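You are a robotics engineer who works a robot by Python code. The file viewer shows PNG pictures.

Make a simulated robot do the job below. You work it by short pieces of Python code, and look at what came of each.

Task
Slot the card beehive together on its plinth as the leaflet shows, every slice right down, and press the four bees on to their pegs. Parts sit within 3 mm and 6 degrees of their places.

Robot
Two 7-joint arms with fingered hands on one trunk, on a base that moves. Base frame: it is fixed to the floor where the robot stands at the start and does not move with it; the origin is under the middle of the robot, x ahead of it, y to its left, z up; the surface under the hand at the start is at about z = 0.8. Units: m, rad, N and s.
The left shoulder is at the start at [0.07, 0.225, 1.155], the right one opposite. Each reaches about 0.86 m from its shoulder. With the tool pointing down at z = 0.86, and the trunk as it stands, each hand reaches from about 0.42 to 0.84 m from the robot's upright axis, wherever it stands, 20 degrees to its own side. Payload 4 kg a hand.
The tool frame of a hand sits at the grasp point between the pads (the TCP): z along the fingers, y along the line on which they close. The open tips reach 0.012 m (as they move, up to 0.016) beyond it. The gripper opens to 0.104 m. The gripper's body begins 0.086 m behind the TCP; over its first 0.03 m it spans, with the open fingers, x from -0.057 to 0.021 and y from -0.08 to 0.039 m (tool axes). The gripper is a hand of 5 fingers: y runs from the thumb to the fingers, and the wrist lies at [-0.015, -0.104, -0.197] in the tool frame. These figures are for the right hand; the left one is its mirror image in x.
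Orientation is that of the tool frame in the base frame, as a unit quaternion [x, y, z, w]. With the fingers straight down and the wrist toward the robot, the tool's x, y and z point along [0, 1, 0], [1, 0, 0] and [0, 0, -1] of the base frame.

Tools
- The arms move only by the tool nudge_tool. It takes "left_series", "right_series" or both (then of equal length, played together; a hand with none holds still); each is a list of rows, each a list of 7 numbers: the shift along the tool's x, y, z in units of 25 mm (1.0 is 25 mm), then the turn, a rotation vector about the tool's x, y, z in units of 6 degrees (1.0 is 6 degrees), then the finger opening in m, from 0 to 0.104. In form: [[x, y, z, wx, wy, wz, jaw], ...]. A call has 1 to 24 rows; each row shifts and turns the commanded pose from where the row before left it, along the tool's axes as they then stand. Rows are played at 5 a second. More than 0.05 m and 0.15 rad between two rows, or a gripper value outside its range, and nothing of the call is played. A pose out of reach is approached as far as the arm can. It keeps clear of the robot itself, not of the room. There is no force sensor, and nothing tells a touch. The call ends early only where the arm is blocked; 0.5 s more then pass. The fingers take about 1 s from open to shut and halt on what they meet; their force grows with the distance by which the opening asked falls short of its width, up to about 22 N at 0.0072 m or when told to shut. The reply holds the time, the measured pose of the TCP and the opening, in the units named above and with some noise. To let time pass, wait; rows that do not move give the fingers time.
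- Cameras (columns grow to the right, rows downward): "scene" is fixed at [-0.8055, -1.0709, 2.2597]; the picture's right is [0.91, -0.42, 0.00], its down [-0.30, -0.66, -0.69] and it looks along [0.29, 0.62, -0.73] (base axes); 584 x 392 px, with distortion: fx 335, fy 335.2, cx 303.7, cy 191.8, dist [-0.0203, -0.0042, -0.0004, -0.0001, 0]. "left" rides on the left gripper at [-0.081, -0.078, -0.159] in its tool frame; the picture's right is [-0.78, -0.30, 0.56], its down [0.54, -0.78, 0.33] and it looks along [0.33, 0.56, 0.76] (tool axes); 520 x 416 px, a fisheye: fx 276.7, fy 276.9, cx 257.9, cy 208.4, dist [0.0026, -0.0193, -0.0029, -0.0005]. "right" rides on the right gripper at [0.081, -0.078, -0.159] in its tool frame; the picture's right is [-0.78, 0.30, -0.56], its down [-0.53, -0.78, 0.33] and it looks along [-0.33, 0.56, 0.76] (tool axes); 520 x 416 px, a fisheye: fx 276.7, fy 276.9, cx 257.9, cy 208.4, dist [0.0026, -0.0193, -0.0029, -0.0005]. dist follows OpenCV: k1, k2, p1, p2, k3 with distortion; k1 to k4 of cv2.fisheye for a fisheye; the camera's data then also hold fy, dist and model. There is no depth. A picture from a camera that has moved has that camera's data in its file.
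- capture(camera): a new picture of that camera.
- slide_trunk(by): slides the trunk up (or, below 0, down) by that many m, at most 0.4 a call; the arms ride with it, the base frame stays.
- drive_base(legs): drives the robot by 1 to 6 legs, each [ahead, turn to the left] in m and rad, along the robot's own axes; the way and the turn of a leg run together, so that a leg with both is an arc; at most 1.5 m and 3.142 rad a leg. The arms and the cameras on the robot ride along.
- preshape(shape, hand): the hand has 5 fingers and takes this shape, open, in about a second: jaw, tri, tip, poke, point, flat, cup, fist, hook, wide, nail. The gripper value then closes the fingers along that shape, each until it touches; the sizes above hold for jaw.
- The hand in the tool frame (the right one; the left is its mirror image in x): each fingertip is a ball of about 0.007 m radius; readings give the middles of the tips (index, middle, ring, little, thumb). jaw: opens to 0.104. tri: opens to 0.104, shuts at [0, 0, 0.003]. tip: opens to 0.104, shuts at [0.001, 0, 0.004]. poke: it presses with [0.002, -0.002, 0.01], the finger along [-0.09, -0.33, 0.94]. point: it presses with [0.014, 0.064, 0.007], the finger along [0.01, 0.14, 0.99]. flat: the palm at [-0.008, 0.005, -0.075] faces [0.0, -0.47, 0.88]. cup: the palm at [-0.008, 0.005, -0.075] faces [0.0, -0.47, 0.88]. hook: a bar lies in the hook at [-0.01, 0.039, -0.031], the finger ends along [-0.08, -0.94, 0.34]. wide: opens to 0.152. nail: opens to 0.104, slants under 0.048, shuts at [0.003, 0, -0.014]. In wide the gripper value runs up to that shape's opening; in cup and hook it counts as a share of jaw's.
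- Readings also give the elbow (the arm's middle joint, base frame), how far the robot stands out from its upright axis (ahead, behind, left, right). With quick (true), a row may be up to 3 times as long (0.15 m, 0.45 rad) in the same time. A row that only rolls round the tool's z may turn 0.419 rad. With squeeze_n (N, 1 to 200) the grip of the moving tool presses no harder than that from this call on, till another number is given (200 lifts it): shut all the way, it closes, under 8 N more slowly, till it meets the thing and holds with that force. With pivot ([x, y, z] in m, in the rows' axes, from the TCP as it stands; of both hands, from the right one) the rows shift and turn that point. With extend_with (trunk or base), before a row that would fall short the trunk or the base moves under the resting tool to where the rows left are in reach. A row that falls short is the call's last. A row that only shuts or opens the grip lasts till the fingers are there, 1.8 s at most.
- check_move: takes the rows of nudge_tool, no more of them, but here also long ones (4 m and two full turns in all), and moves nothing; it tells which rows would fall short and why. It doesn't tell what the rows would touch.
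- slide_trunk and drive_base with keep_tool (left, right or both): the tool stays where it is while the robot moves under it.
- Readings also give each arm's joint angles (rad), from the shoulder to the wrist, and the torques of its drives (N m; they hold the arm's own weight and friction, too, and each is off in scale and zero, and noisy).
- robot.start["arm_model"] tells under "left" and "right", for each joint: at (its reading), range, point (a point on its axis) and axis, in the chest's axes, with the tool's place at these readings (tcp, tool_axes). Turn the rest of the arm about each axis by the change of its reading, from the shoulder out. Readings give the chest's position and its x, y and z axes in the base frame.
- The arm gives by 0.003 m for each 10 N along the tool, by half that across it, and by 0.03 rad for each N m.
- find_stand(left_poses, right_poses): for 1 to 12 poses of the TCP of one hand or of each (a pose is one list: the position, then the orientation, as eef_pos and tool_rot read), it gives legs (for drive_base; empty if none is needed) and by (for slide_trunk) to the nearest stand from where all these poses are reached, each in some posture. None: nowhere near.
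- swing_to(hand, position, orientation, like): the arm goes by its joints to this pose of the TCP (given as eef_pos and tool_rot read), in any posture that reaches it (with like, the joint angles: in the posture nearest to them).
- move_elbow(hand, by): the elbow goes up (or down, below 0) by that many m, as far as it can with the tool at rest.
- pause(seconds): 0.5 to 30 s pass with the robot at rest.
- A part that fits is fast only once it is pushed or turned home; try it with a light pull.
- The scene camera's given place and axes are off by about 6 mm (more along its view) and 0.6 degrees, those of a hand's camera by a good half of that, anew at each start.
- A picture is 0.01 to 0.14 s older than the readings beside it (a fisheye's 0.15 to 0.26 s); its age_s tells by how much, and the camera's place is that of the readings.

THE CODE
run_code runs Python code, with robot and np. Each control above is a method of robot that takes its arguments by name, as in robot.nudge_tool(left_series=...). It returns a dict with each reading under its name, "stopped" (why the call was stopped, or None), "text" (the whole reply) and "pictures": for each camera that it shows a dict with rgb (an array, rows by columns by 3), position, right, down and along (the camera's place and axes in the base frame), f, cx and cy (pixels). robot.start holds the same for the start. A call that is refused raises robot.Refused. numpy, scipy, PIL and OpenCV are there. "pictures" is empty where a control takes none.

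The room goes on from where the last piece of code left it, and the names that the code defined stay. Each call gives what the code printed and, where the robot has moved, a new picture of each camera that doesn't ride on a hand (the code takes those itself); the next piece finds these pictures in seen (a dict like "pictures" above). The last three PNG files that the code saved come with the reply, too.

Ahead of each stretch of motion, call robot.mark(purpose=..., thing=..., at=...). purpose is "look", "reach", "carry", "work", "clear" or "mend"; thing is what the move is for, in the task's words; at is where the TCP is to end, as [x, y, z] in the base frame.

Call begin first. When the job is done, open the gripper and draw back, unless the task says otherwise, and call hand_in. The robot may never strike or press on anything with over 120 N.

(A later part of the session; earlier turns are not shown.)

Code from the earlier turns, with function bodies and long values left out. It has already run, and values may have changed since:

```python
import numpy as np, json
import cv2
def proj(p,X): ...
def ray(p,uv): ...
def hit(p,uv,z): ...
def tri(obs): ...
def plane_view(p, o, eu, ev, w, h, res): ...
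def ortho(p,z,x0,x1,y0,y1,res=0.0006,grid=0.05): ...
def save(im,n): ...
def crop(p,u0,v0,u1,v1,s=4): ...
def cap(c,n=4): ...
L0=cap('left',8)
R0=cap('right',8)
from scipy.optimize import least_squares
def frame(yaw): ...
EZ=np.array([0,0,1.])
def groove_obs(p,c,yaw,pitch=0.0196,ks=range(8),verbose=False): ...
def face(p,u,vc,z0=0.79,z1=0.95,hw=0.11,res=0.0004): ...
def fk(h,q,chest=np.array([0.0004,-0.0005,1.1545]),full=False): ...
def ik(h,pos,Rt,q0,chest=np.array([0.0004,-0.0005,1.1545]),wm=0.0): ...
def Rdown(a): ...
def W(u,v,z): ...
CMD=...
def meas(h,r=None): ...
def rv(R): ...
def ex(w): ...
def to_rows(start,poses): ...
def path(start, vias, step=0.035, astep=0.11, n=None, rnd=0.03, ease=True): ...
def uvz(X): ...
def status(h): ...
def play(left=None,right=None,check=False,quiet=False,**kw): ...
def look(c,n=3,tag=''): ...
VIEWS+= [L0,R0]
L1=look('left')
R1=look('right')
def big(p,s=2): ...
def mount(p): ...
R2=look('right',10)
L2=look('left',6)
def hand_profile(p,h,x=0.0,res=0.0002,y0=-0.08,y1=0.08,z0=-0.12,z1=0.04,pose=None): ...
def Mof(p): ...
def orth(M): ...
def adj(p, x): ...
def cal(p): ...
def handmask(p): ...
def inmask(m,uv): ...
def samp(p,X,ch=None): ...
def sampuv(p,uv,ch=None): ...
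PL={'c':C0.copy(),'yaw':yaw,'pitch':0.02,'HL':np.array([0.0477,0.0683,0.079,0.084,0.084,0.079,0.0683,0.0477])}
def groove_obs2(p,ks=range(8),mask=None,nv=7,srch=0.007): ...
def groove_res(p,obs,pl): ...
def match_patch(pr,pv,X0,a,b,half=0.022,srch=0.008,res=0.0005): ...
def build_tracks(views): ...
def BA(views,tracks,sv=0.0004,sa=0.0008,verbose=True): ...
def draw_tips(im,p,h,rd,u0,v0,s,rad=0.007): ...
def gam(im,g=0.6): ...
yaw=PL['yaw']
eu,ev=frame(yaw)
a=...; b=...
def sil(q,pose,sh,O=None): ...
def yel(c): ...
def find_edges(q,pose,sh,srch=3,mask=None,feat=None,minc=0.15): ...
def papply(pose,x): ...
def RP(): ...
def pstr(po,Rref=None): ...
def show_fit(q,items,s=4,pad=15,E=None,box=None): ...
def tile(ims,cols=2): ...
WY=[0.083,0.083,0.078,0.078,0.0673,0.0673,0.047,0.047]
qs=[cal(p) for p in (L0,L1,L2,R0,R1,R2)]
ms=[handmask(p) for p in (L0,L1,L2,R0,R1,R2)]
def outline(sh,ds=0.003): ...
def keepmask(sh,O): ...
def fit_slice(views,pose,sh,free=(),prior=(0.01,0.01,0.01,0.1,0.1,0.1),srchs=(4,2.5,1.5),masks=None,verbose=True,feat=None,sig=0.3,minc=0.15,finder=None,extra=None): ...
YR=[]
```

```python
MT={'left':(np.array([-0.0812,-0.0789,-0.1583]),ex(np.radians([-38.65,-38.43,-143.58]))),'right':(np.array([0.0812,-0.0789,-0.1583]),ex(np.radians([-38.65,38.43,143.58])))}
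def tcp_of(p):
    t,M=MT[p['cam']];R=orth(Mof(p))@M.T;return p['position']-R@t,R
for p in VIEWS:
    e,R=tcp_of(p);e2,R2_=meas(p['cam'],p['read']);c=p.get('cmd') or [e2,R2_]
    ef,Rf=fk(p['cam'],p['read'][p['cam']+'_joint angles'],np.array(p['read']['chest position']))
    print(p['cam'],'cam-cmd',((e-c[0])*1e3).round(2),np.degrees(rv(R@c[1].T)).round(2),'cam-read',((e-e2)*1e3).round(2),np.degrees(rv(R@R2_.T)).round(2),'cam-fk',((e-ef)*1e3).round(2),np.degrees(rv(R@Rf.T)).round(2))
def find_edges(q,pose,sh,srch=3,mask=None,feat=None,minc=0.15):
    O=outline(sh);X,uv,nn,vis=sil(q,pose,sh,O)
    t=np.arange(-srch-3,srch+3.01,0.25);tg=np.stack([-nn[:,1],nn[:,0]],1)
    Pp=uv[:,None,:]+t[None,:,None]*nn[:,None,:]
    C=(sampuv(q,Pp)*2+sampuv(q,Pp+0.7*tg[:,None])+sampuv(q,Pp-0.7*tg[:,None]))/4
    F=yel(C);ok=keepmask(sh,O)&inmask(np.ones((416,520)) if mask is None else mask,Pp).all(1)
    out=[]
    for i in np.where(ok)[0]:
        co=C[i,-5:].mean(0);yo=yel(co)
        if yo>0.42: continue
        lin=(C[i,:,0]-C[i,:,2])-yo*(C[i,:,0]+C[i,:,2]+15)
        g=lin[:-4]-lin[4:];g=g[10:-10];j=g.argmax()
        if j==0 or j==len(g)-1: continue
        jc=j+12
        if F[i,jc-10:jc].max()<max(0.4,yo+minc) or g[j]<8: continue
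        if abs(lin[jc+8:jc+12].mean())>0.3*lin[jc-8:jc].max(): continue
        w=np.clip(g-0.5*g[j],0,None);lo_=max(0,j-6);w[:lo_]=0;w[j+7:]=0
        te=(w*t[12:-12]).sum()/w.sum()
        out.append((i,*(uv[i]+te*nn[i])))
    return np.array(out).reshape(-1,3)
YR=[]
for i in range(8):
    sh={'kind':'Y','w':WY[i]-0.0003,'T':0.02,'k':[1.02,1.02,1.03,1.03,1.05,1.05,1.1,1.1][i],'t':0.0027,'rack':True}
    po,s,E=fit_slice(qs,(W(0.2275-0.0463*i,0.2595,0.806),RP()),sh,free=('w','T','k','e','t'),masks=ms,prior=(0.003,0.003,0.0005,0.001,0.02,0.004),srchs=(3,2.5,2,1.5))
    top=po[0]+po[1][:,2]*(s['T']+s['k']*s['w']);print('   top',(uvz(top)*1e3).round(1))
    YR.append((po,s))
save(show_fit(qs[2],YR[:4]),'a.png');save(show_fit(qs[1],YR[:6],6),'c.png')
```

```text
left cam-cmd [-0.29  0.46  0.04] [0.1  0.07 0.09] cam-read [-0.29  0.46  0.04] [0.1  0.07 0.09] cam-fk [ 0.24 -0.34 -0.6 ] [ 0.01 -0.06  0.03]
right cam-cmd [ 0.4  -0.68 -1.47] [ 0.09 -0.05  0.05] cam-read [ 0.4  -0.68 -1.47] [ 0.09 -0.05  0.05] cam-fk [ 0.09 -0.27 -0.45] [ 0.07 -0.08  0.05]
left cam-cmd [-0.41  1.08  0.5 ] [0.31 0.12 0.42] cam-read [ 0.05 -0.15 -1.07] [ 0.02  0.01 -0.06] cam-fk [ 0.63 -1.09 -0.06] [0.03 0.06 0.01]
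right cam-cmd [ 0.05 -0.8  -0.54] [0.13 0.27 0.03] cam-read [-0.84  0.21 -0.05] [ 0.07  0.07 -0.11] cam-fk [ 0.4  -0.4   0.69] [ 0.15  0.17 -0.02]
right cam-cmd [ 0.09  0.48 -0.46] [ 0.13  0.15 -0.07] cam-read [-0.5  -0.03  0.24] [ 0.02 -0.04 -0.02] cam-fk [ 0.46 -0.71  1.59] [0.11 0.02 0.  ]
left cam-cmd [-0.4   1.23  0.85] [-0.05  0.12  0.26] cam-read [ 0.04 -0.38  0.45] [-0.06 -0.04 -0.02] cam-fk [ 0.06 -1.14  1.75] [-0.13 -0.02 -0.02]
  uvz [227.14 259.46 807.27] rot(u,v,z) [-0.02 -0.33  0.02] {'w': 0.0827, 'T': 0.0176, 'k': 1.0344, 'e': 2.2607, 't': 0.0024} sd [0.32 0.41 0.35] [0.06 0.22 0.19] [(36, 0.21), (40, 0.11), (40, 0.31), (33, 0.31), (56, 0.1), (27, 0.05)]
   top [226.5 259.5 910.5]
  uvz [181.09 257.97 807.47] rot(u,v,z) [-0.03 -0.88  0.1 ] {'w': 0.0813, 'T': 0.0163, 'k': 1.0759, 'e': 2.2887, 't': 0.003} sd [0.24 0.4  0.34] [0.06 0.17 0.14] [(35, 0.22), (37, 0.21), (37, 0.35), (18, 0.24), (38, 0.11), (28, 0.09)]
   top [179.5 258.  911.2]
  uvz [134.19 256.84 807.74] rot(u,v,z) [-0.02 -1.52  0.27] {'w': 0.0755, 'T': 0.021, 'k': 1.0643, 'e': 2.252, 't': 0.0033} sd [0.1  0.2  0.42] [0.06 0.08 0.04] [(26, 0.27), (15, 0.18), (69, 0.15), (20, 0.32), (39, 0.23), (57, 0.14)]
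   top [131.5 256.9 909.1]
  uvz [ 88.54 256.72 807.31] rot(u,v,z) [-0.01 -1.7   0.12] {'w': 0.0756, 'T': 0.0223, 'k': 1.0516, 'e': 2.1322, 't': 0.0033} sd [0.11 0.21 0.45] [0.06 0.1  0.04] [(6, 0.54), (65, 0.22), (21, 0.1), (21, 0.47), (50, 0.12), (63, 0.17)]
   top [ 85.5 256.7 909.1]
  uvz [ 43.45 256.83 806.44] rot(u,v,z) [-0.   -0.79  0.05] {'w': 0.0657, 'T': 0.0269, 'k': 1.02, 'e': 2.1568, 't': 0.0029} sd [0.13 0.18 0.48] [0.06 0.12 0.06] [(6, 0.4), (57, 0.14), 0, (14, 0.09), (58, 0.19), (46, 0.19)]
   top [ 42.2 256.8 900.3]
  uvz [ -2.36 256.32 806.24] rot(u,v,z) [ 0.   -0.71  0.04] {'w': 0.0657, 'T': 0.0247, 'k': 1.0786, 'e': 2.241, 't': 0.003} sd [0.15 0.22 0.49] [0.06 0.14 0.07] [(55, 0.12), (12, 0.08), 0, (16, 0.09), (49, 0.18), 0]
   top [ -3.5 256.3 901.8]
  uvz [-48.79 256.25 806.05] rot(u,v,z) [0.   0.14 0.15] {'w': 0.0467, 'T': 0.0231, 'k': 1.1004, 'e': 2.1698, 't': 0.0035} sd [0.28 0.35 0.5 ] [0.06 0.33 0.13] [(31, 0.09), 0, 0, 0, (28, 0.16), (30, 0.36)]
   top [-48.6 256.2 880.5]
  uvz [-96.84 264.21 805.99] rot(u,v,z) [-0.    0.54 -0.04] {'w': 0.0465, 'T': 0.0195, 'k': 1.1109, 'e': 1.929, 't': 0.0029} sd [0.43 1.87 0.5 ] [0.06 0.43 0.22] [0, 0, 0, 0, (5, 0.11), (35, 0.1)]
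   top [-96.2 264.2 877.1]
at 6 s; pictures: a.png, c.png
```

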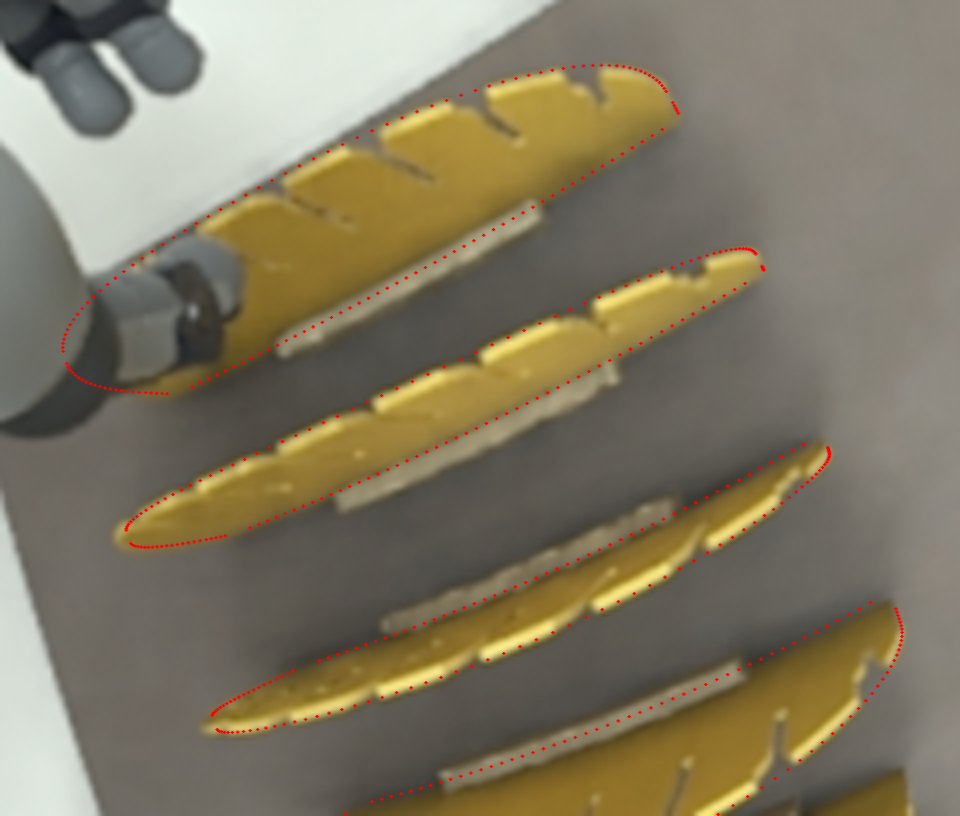

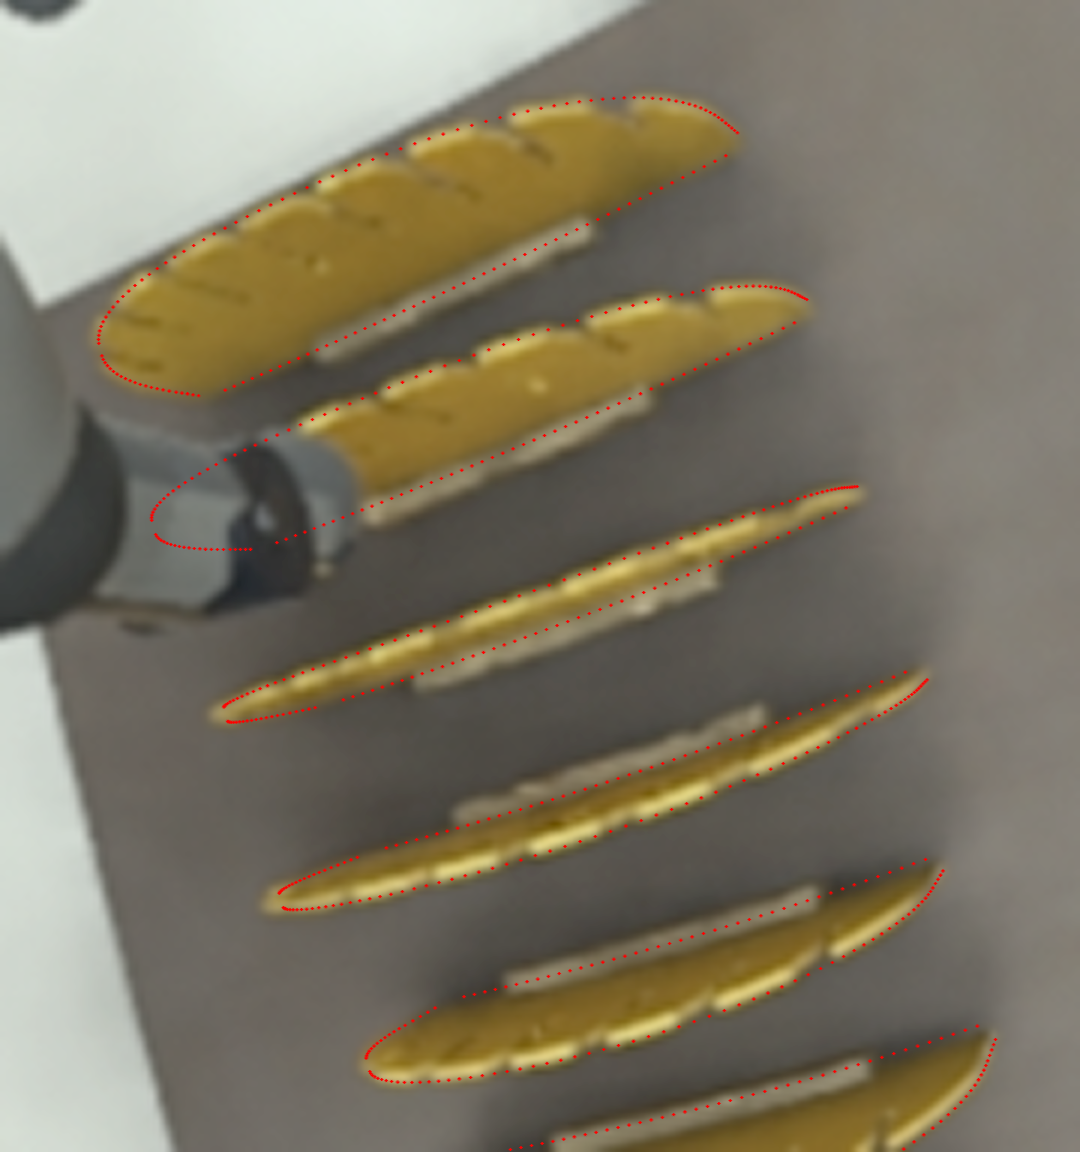

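```python
OFF={}
def upd_off(p):
    e,R=tcp_of(p);h=p['cam'];OFF[h]=(e-CMD[h][0],R@CMD[h][1].T)
upd_off(L2);upd_off(R2)
def T2C(h,p,R,g): return (np.asarray(p)-OFF[h][0],OFF[h][1].T@R,g)
RL=Rdown(yaw)
tg=W(0.2265,0.259,0.9055)
robot.mark(purpose='reach',thing='largest yellow slice',at=tg.tolist())
a=T2C('left',tg,RL,0.022)
ps=path(CMD['left'],[a],n=4)+[(a[0],a[1],0.0)]
r=play(ps)
print(r['left_fingertips'])
L3=look('left',3,'grip0');R3=look('right',3,'grip0')
save(big(L3),'a.png');save(hand_profile(cal(R3),'left',pose=tcp_of(L3)),'b.png')
```

```text
left t 8.1 uvz [226.  260.6 904.4] err mm [-0.6  2.9 -0.3] deg [-0.04  0.29  0.24] gap 0.0 q [ 1.19  0.13 -1.03  1.1   0.61 -1.28  0.67] chest z 1.1568
[[-0.008, 0.0018, 0.0027], [0.009, 0.0059, 0.0037], [0.0251, -0.0074, -0.0576], [0.036, -0.0079, -0.064], [-0.0006, -0.0059, 0.0011]]
at 8 s; pictures: scene, a.png, b.png
```

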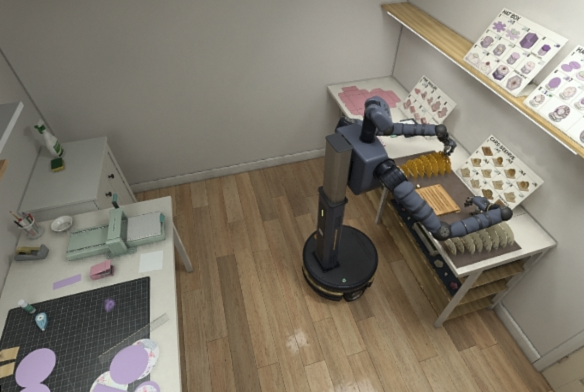

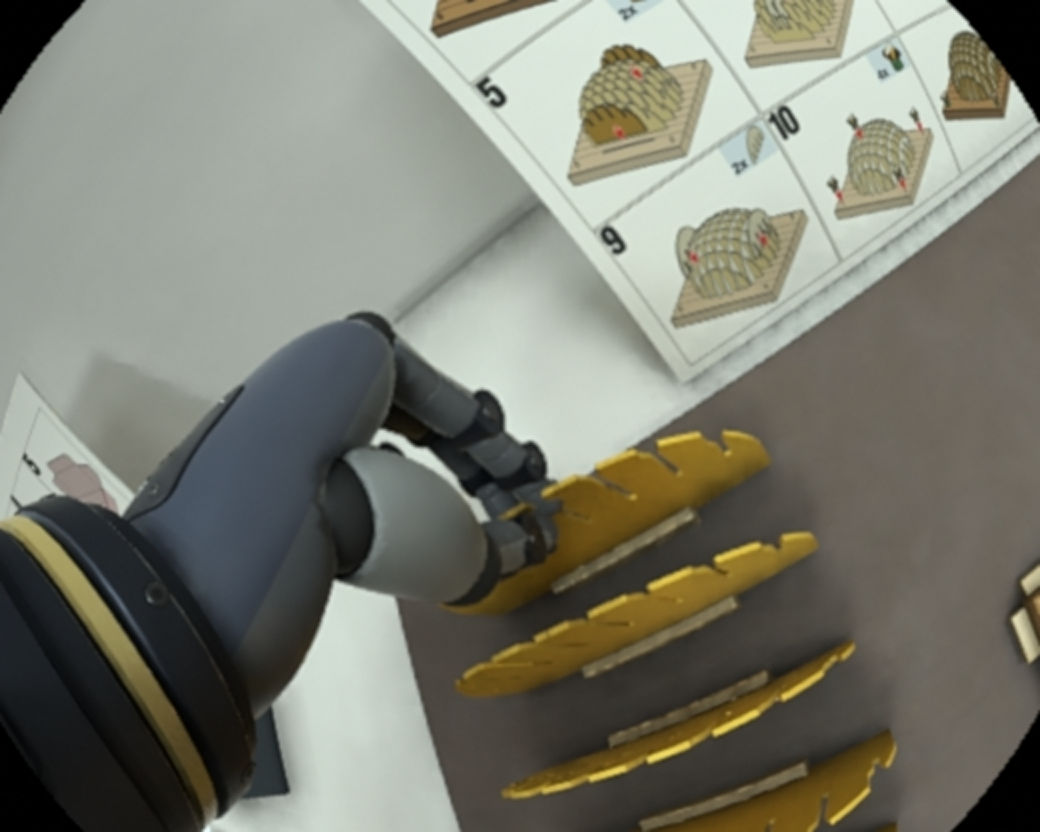

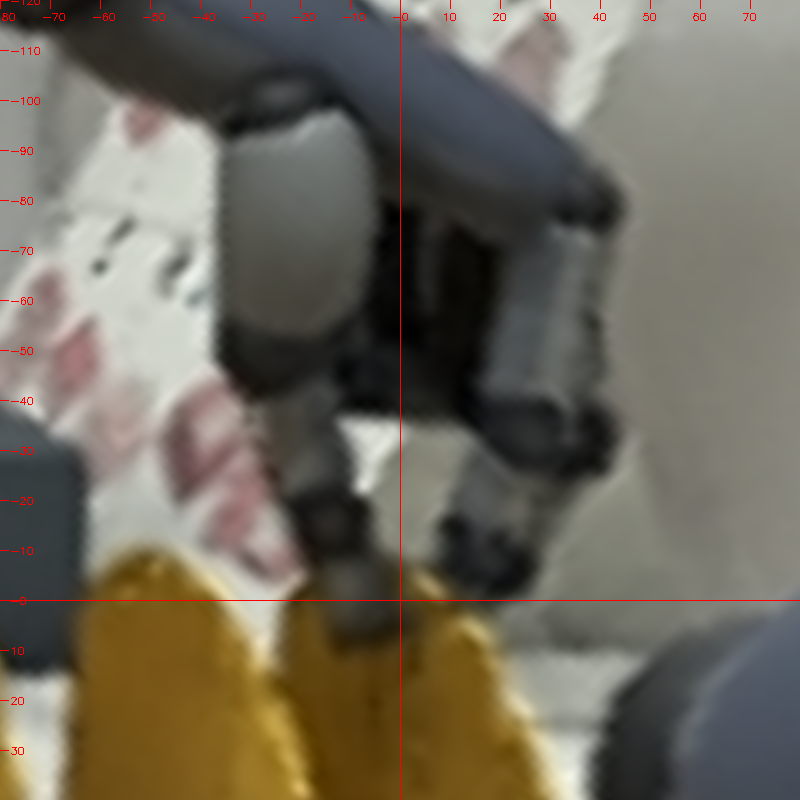

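```python
a=draw_tips(gam(crop(L3,215,200,315,310,10),0.7),L3,'left',L3['read'],215,200,10)
save(a,'a.png')
po,s,E=fit_slice([cal(L3),cal(R3)],YR[0][0],YR[0][1],masks=[np.ones((416,520)),handmask(R3)],prior=(0.003,0.003,0.001,0.01,0.02,0.02))
print(pstr(YR[0][0]));print(uvz(tcp_of(L3)[0]),tcp_of(L3)[0]-CMD['left'][0])
save(show_fit(cal(L3),[(po,s)],6,E=E[0]),'b.png')
```

```text
uvz [225.94 259.42 808.22] rot(u,v,z) [-0.01 -1.56  0.29] {} sd [0.15 0.13 0.5 ] [0.26 0.08 0.07] [(58, 0.09), (10, 0.94)]
uvz [227.14 259.46 807.27] rot(u,v,z) [-0.02 -0.33  0.02]
[0.22591109 0.25889361 0.90466233] [-9.94957031e-04  1.20627309e-03  7.41686410e-06]
at 8 s; pictures: a.png, b.png
```

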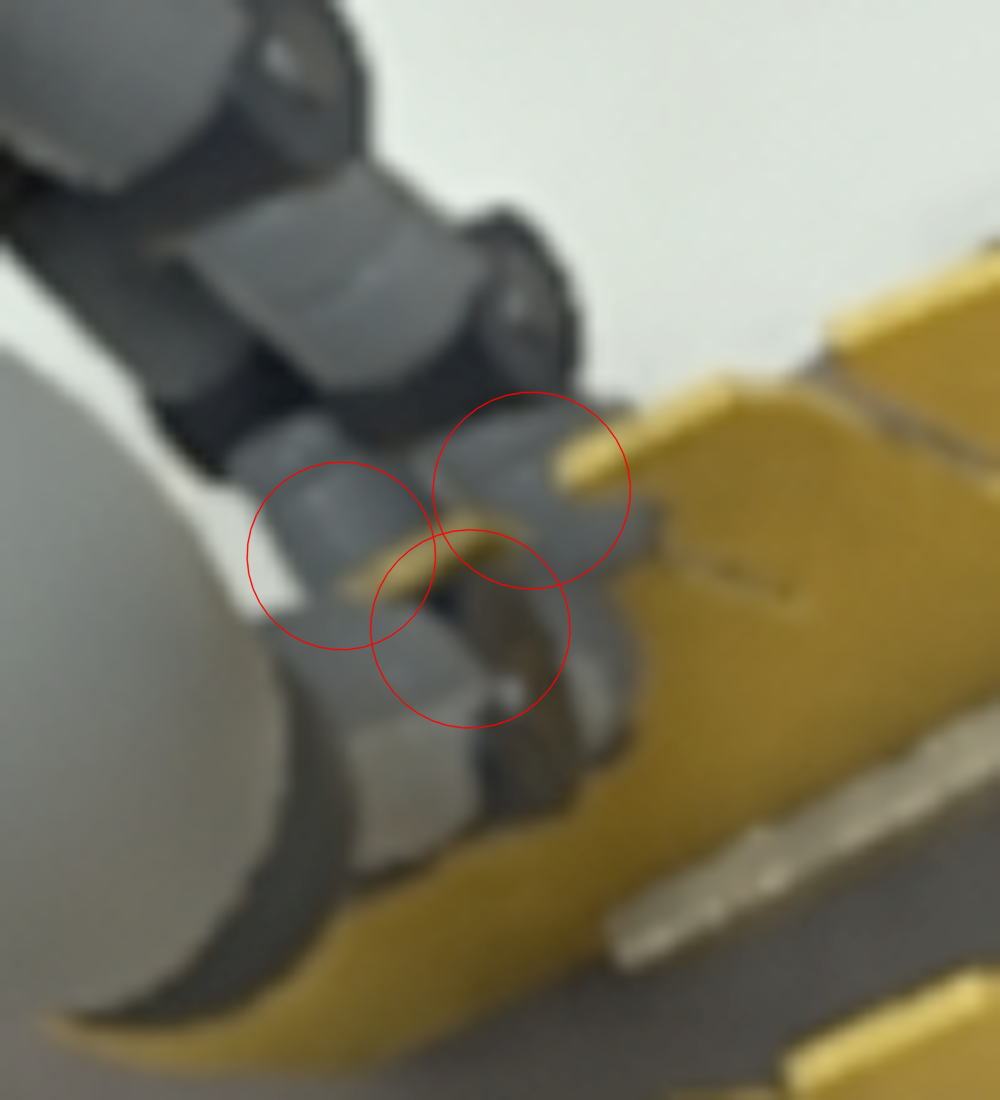

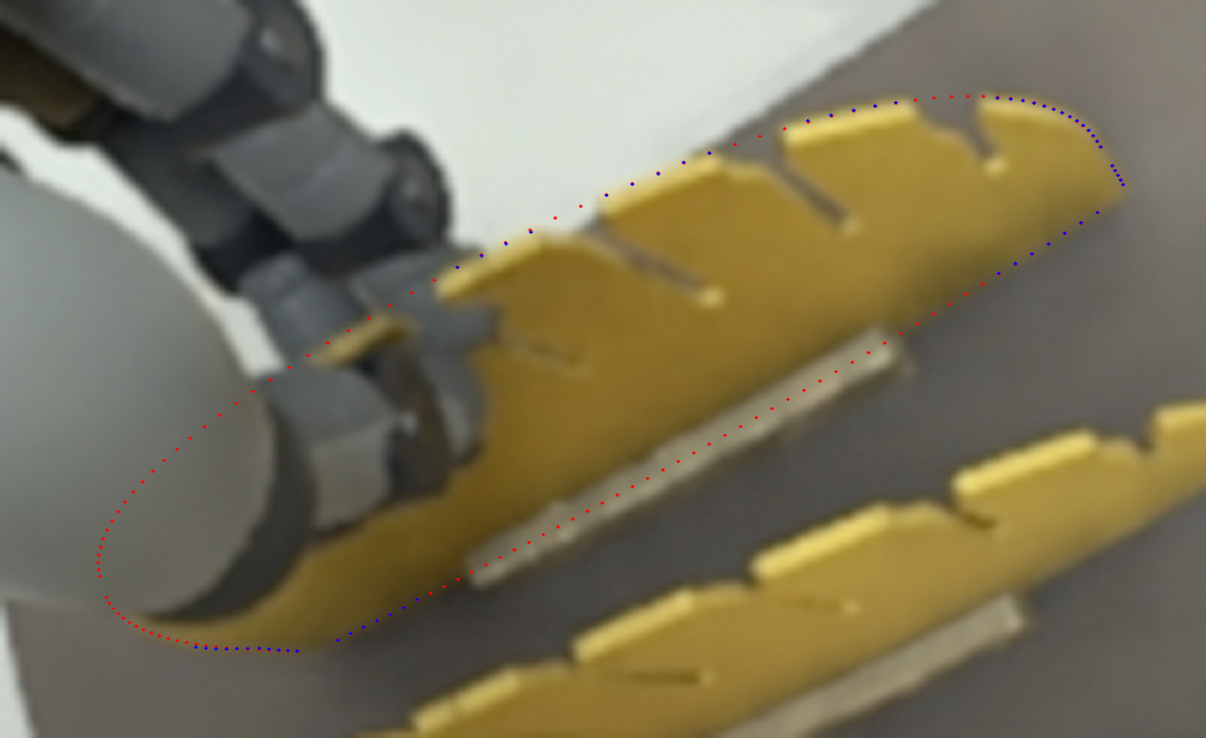

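```python
robot.mark(purpose='mend',thing='largest yellow slice',at=tg.tolist())
c=CMD['left']
r=play([(c[0],c[1],0.012),(c[0],c[1],0.012),(c[0],c[1],0.001),(c[0],c[1],0.001)],squeeze_n=6)
print(r['left_fingertips'])
L4=look('left',3,'grip0b');R4=look('right',3,'grip0b')
a=draw_tips(gam(crop(L4,215,200,315,310,10),0.7),L4,'left',L4['read'],215,200,10)
save(a,'a.png');save(hand_profile(cal(R4),'left',pose=tcp_of(L4)),'b.png')
po,s,E=fit_slice([cal(L4)],YR[0][0],YR[0][1],prior=(0.003,0.003,0.0005,0.01,0.02,0.02))
print(uvz(tcp_of(L4)[0]),tcp_of(L4)[0]-CMD['left'][0])
```

```text
left t 10.3 uvz [225.9 260.6 904.3] err mm [-0.7  2.9 -0.4] deg [-0.04  0.29  0.24] gap 0.0001 q [ 1.19  0.13 -1.03  1.1   0.61 -1.28  0.67] chest z 1.1568
[[-0.0076, 0.0025, 0.0035], [0.009, 0.0059, 0.0037], [0.0247, -0.0071, -0.0579], [0.036, -0.007, -0.065], [0.0002, -0.0082, 0.0023]]
  uvz [226.2  258.92 807.68] rot(u,v,z) [ 0.12 -1.39  0.44] {} sd [0.14 0.12 0.42] [0.25 0.08 0.07] [(53, 0.08)]
[0.22579747 0.25889438 0.90456264] [-1.10736009e-03  1.22287597e-03 -9.22761108e-05]
at 10 s; pictures: scene, a.png, b.png
```

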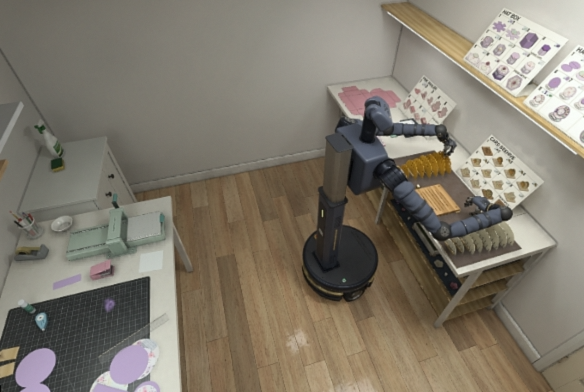

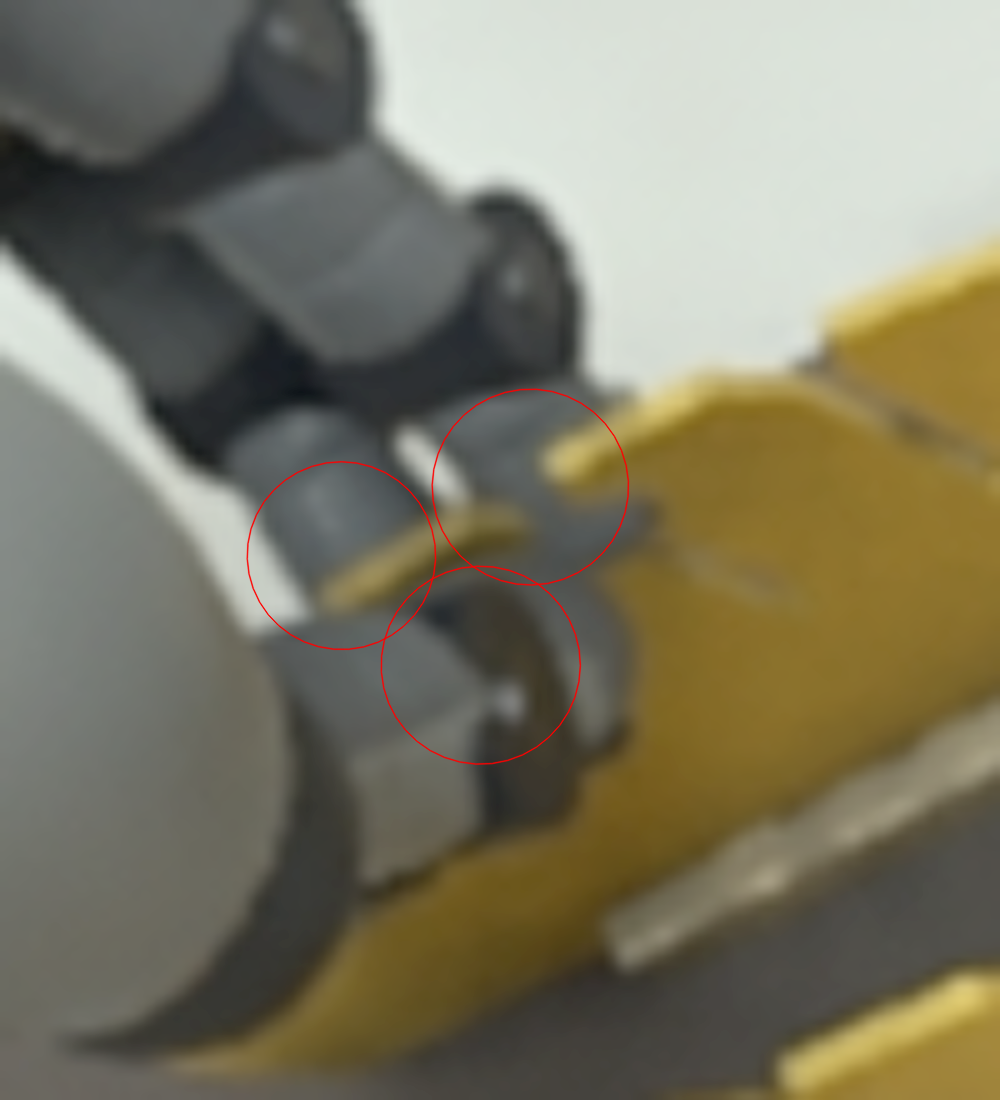

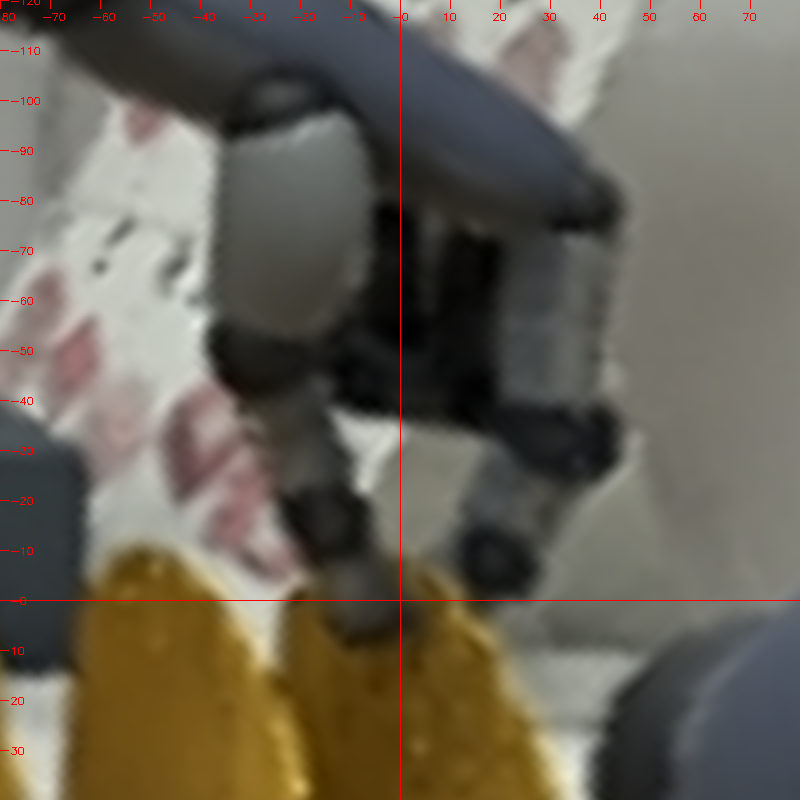

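```python
c=CMD['left']
r=play([(c[0],c[1],0.012)])
print(r['left_fingertips'])
L5=look('left',3,'open0')
a=draw_tips(gam(crop(L5,215,200,315,310,10),0.7),L5,'left',L5['read'],215,200,10)
save(a,'a.png')
po,s,E=fit_slice([cal(L5)],YR[0][0],YR[0][1],prior=(0.003,0.003,0.0005,0.01,0.02,0.02))
```

```text
left t 11.7 uvz [225.9 260.8 904.6] err mm [-0.7  3.1 -0.1] deg [-0.04  0.29  0.24] gap 0.0114 q [ 1.19  0.13 -1.03  1.1   0.61 -1.28  0.67] chest z 1.1568
[[-0.0087, 0.013, 0.0034], [0.0091, 0.0125, 0.0048], [0.0254, -0.0069, -0.056], [0.0364, -0.0081, -0.0624], [-0.0002, -0.014, 0.0025]]
  uvz [226.21 259.29 807.32] rot(u,v,z) [ 0.03 -0.23  0.24] {} sd [0.18 0.14 0.49] [0.27 0.08 0.09] [(51, 0.1)]
at 12 s; pictures: scene, a.png
```

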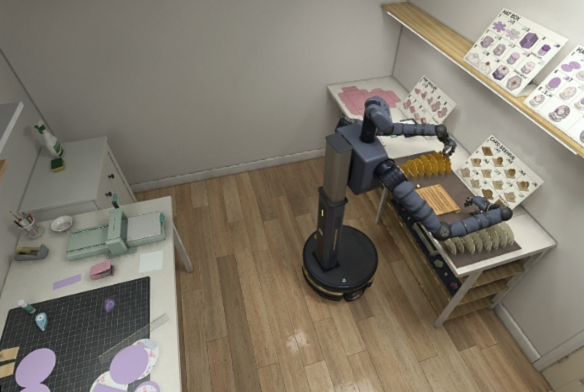

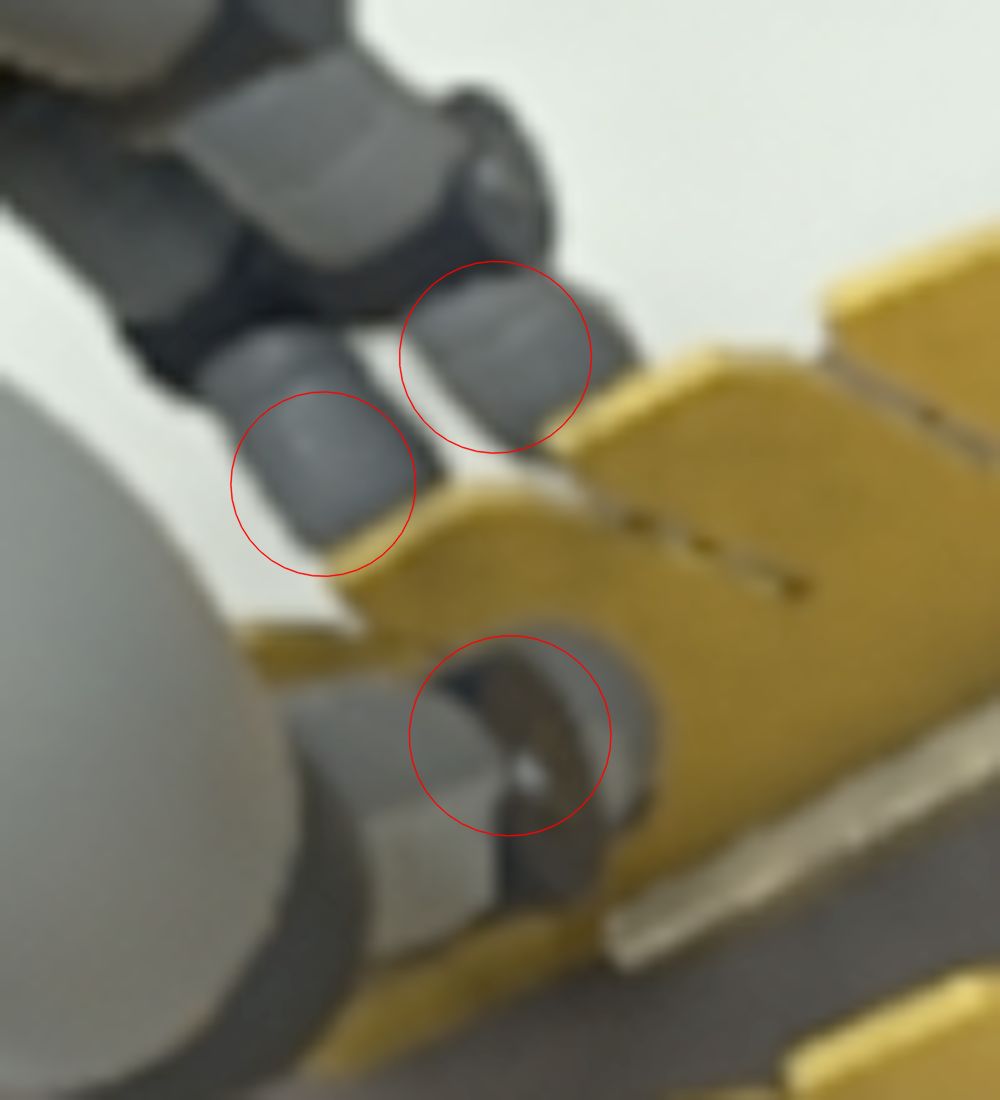

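```python
robot.mark(purpose='reach',thing='largest yellow slice',at=tg.tolist())
c=CMD['left']
r=play([(c[0],c[1],0.002)],squeeze_n=4)
print(r['left_fingertips'])
L5=look('left',3,'grip0c')
a=draw_tips(gam(crop(L5,215,200,315,310,10),0.7),L5,'left',L5['read'],215,200,10)
save(a,'a.png')
po,s,E=fit_slice([cal(L5)],YR[0][0],YR[0][1],prior=(0.003,0.003,0.0005,0.01,0.02,0.02))
```

```text
left t 12.6 uvz [225.9 260.7 904.6] err mm [-0.7  3.  -0.1] deg [-0.04  0.29  0.24] gap 0.0015 q [ 1.19  0.13 -1.03  1.1   0.61 -1.28  0.67] chest z 1.1568
[[-0.0095, 0.0054, 0.004], [0.0092, 0.0056, 0.0038], [0.0246, -0.0075, -0.0568], [0.0357, -0.0079, -0.063], [0.0001, -0.0079, 0.0027]]
  uvz [225.92 259.43 807.98] rot(u,v,z) [ 0.3  -2.17  0.3 ] {} sd [0.12 0.13 0.36] [0.26 0.07 0.07] [(62, 0.14)]
at 13 s; pictures: scene, a.png
```

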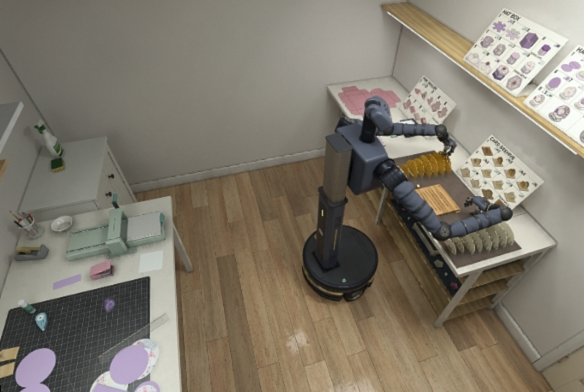

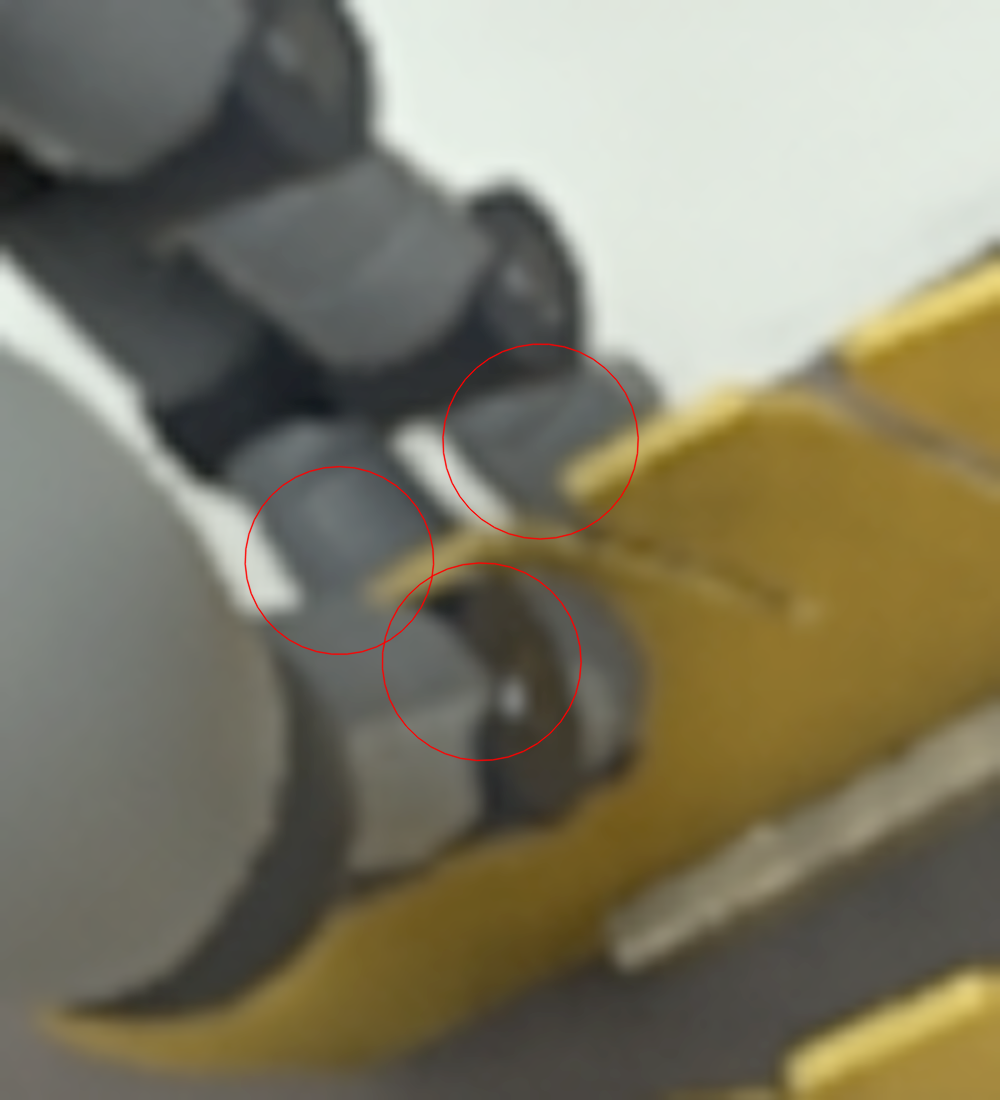

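```python
upd_off(L5)
robot.mark(purpose='carry',thing='largest yellow slice',at=W(-0.007,0,0.912).tolist())
e,R=tcp_of(L5)
ps=path(CMD['left'],[T2C('left',e+0.0025*eu+0.004*EZ,RL,0.002),T2C('left',e+0.003*eu+0.05*EZ,RL,0.002)],n=6,rnd=0.002)
r=play(ps);print(r['left_fingertips'])
L6=look('left',3,'lift0');R6=look('right',3,'lift0')
save(big(L6),'a.png');save(crop(R6,220,60,400,200,6),'b.png')
```

```text
left t 14.1 uvz [228.8 259.2 955.9] err mm [-1.1  1.5  1.2] deg [0.02 0.42 0.22] gap 0.0 q [ 1.27  0.11 -0.99  1.09  0.64 -1.36  0.64] chest z 1.1568
[[-0.0078, 0.0058, 0.0038], [0.0082, 0.0057, 0.0038], [0.0247, -0.0061, -0.0617], [0.0374, -0.0074, -0.0683], [0.0001, -0.0079, 0.0027]]
at 14 s; pictures: scene, a.png, b.png
```

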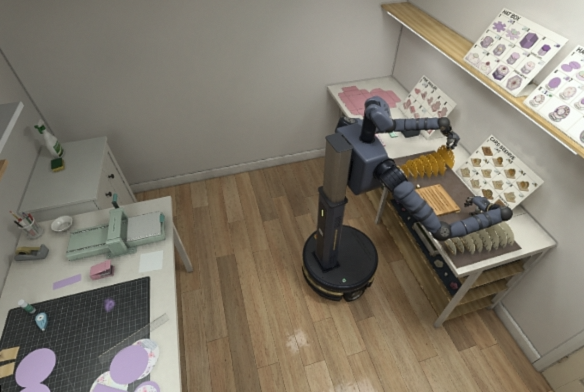

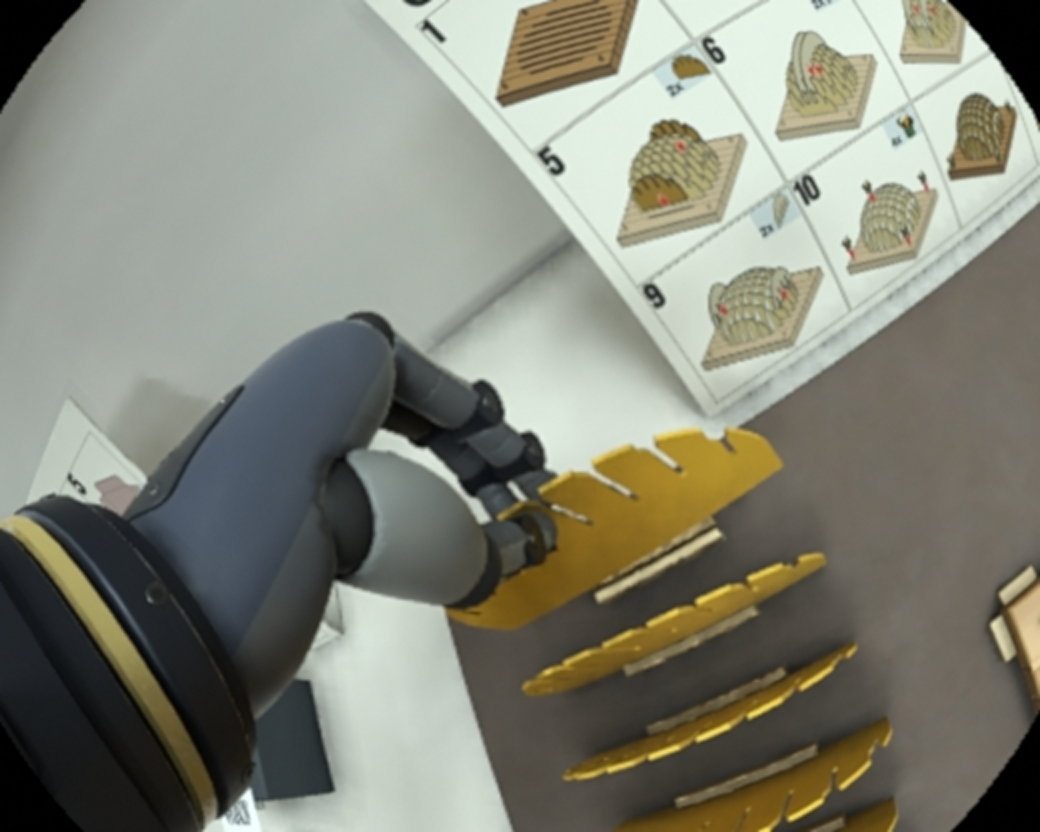

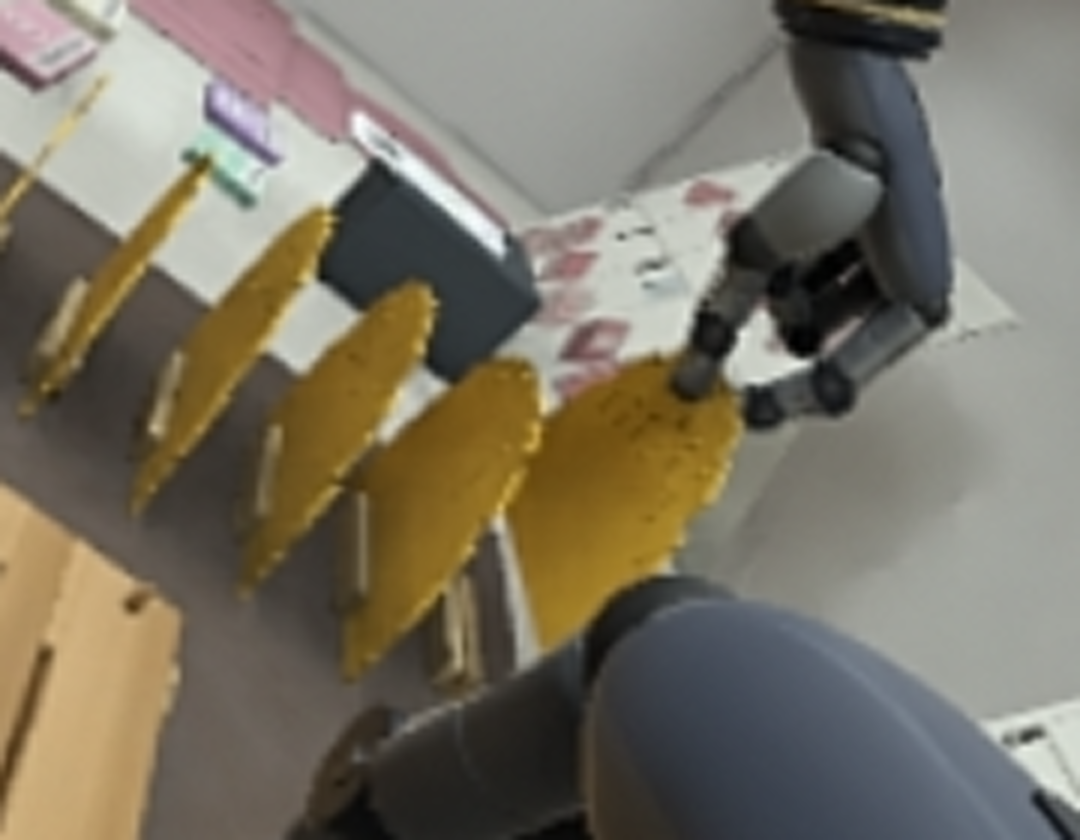

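```python
def inhand(po,p):
    e,R=tcp_of(p);return R.T@(po[0]-e),R.T@po[1]
def fromhand(ih,e,R): return e+R@ih[0],R@ih[1]
ih=inhand(po,L5);g=fromhand(ih,*tcp_of(L6))
SH0=dict(YR[0][1]);SH0['rack']=False
def swing(g,ang,piv):
    Rm=ex(ang);return piv+Rm@(g[0]-piv),Rm@g[1]
best=None
for a in (0,3,6,9):
    g2=swing(g,ev*np.radians(a),tcp_of(L6)[0]-0.003*EZ)
    po6,s6,E6=fit_slice([cal(L6)],g2,SH0,prior=(0.005,0.005,0.003,0.05,0.1,0.05),srchs=(4,3,2,1.5))
save(show_fit(cal(L6),[(po6,s6)],6,E=E6[0]),'a.png');save(show_fit(cal(R6),[(po6,s6)],8),'b.png')
print(uvz(tcp_of(L6)[0]))
```

```text
uvz [220.45 256.07 859.99] rot(u,v,z) [-2.29  3.29  1.9 ] {} sd [0.09 0.12 0.32] [0.24 0.06 0.07] [(95, 0.1)]
  uvz [220.44 256.07 860.01] rot(u,v,z) [-2.3   3.29  1.89] {} sd [0.1  0.12 0.32] [0.24 0.06 0.08] [(95, 0.1)]
  uvz [220.44 256.06 860.01] rot(u,v,z) [-2.3   3.29  1.89] {} sd [0.12 0.12 0.31] [0.24 0.06 0.08] [(95, 0.1)]
  uvz [220.43 256.08 859.98] rot(u,v,z) [-2.32  3.31  1.89] {} sd [0.13 0.12 0.3 ] [0.24 0.06 0.09] [(92, 0.09)]
[0.22873509 0.25985701 0.95523135]
at 14 s; pictures: a.png, b.png
```

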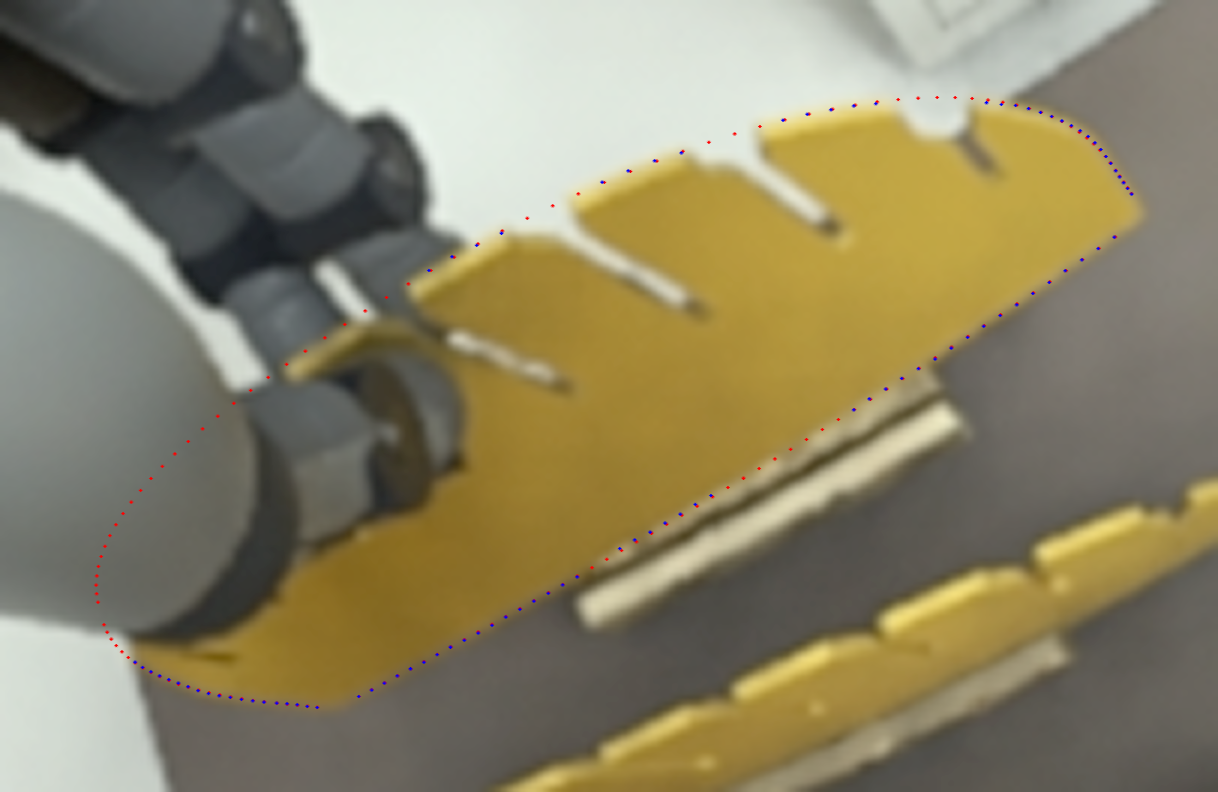

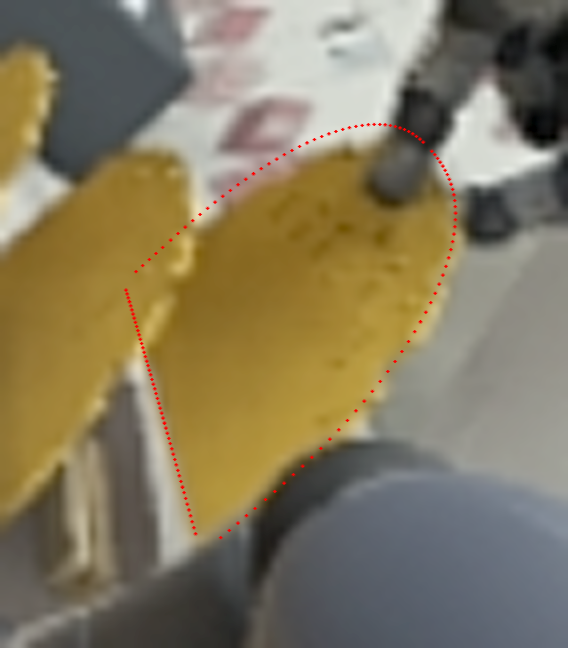

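```python
upd_off(L6)
def hand_for(ih,po): # hand pose that puts the held thing at po
    R=po[1]@ih[1].T;return po[0]-R@ih[0],R
po6b,s6b,_=fit_slice([cal(L6),cal(R6)],po6,SH0,masks=[None,handmask(R6)],prior=(0.005,0.005,0.005,0.05,0.1,0.05),srchs=(4,3,2,1.5))
ih=inhand(po6b,L6)
e1,R1_=hand_for(ih,(W(0.2,0.09,0.862),RP()));e2,R2_=hand_for(ih,(W(-0.01,0,0.848),RP()))
e0,R0_=hand_for(ih,(W(0.222,0.15,0.862),RP()));e1,_=hand_for(ih,(W(0.16,0.055,0.862),RP()))
ps=path(CMD['left'],[T2C('left',e0,R0_,0.002),T2C('left',e1,R0_,0.002),T2C('left',e2,R2_,0.002)],rnd=0.04,step=0.032)
print(np.array([uvz(p[0]) for p in ps]).round(3))
r=play(ps);print(r['left_fingertips'])
L7=look('left',6,'hover0');R7=look('right',6,'hover0')
save(big(L7),'a.png');save(big(R7),'b.png')
```

```text
uvz [220.52 256.15 859.69] rot(u,v,z) [-2.11  3.33  1.97] {} sd [0.09 0.11 0.2 ] [0.21 0.06 0.06] [(95, 0.09), (27, 0.4)]
[[ 0.23   0.247  0.955]
 [ 0.229  0.224  0.955]
 [ 0.228  0.193  0.956]
 [ 0.224  0.163  0.957]
 [ 0.215  0.134  0.957]
 [ 0.2    0.108  0.957]
 [ 0.183  0.082  0.957]
 [ 0.162  0.061  0.957]
 [ 0.137  0.045  0.955]
 [ 0.109  0.035  0.953]
 [ 0.079  0.026  0.95 ]
 [ 0.05   0.016  0.948]
 [ 0.02   0.007  0.946]
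 [ 0.001  0.     0.944]
 [-0.006 -0.002  0.943]]
left t 17.5 uvz [-8.000e+00 -3.000e-01  9.435e+02] err mm [-1.8  2.   0.1] deg [ 0.3   0.06 -0.  ] gap 0.0 q [ 1.47 -0.26 -1.55  1.56  0.77 -1.69  1.57] chest z 1.1526
[[-0.0089, 0.006, 0.0041], [0.0082, 0.005, 0.004], [0.0257, -0.0059, -0.0628], [0.0374, -0.0074, -0.0683], [0.0002, -0.0066, 0.0034]]
at 18 s; pictures: scene, a.png, b.png
```

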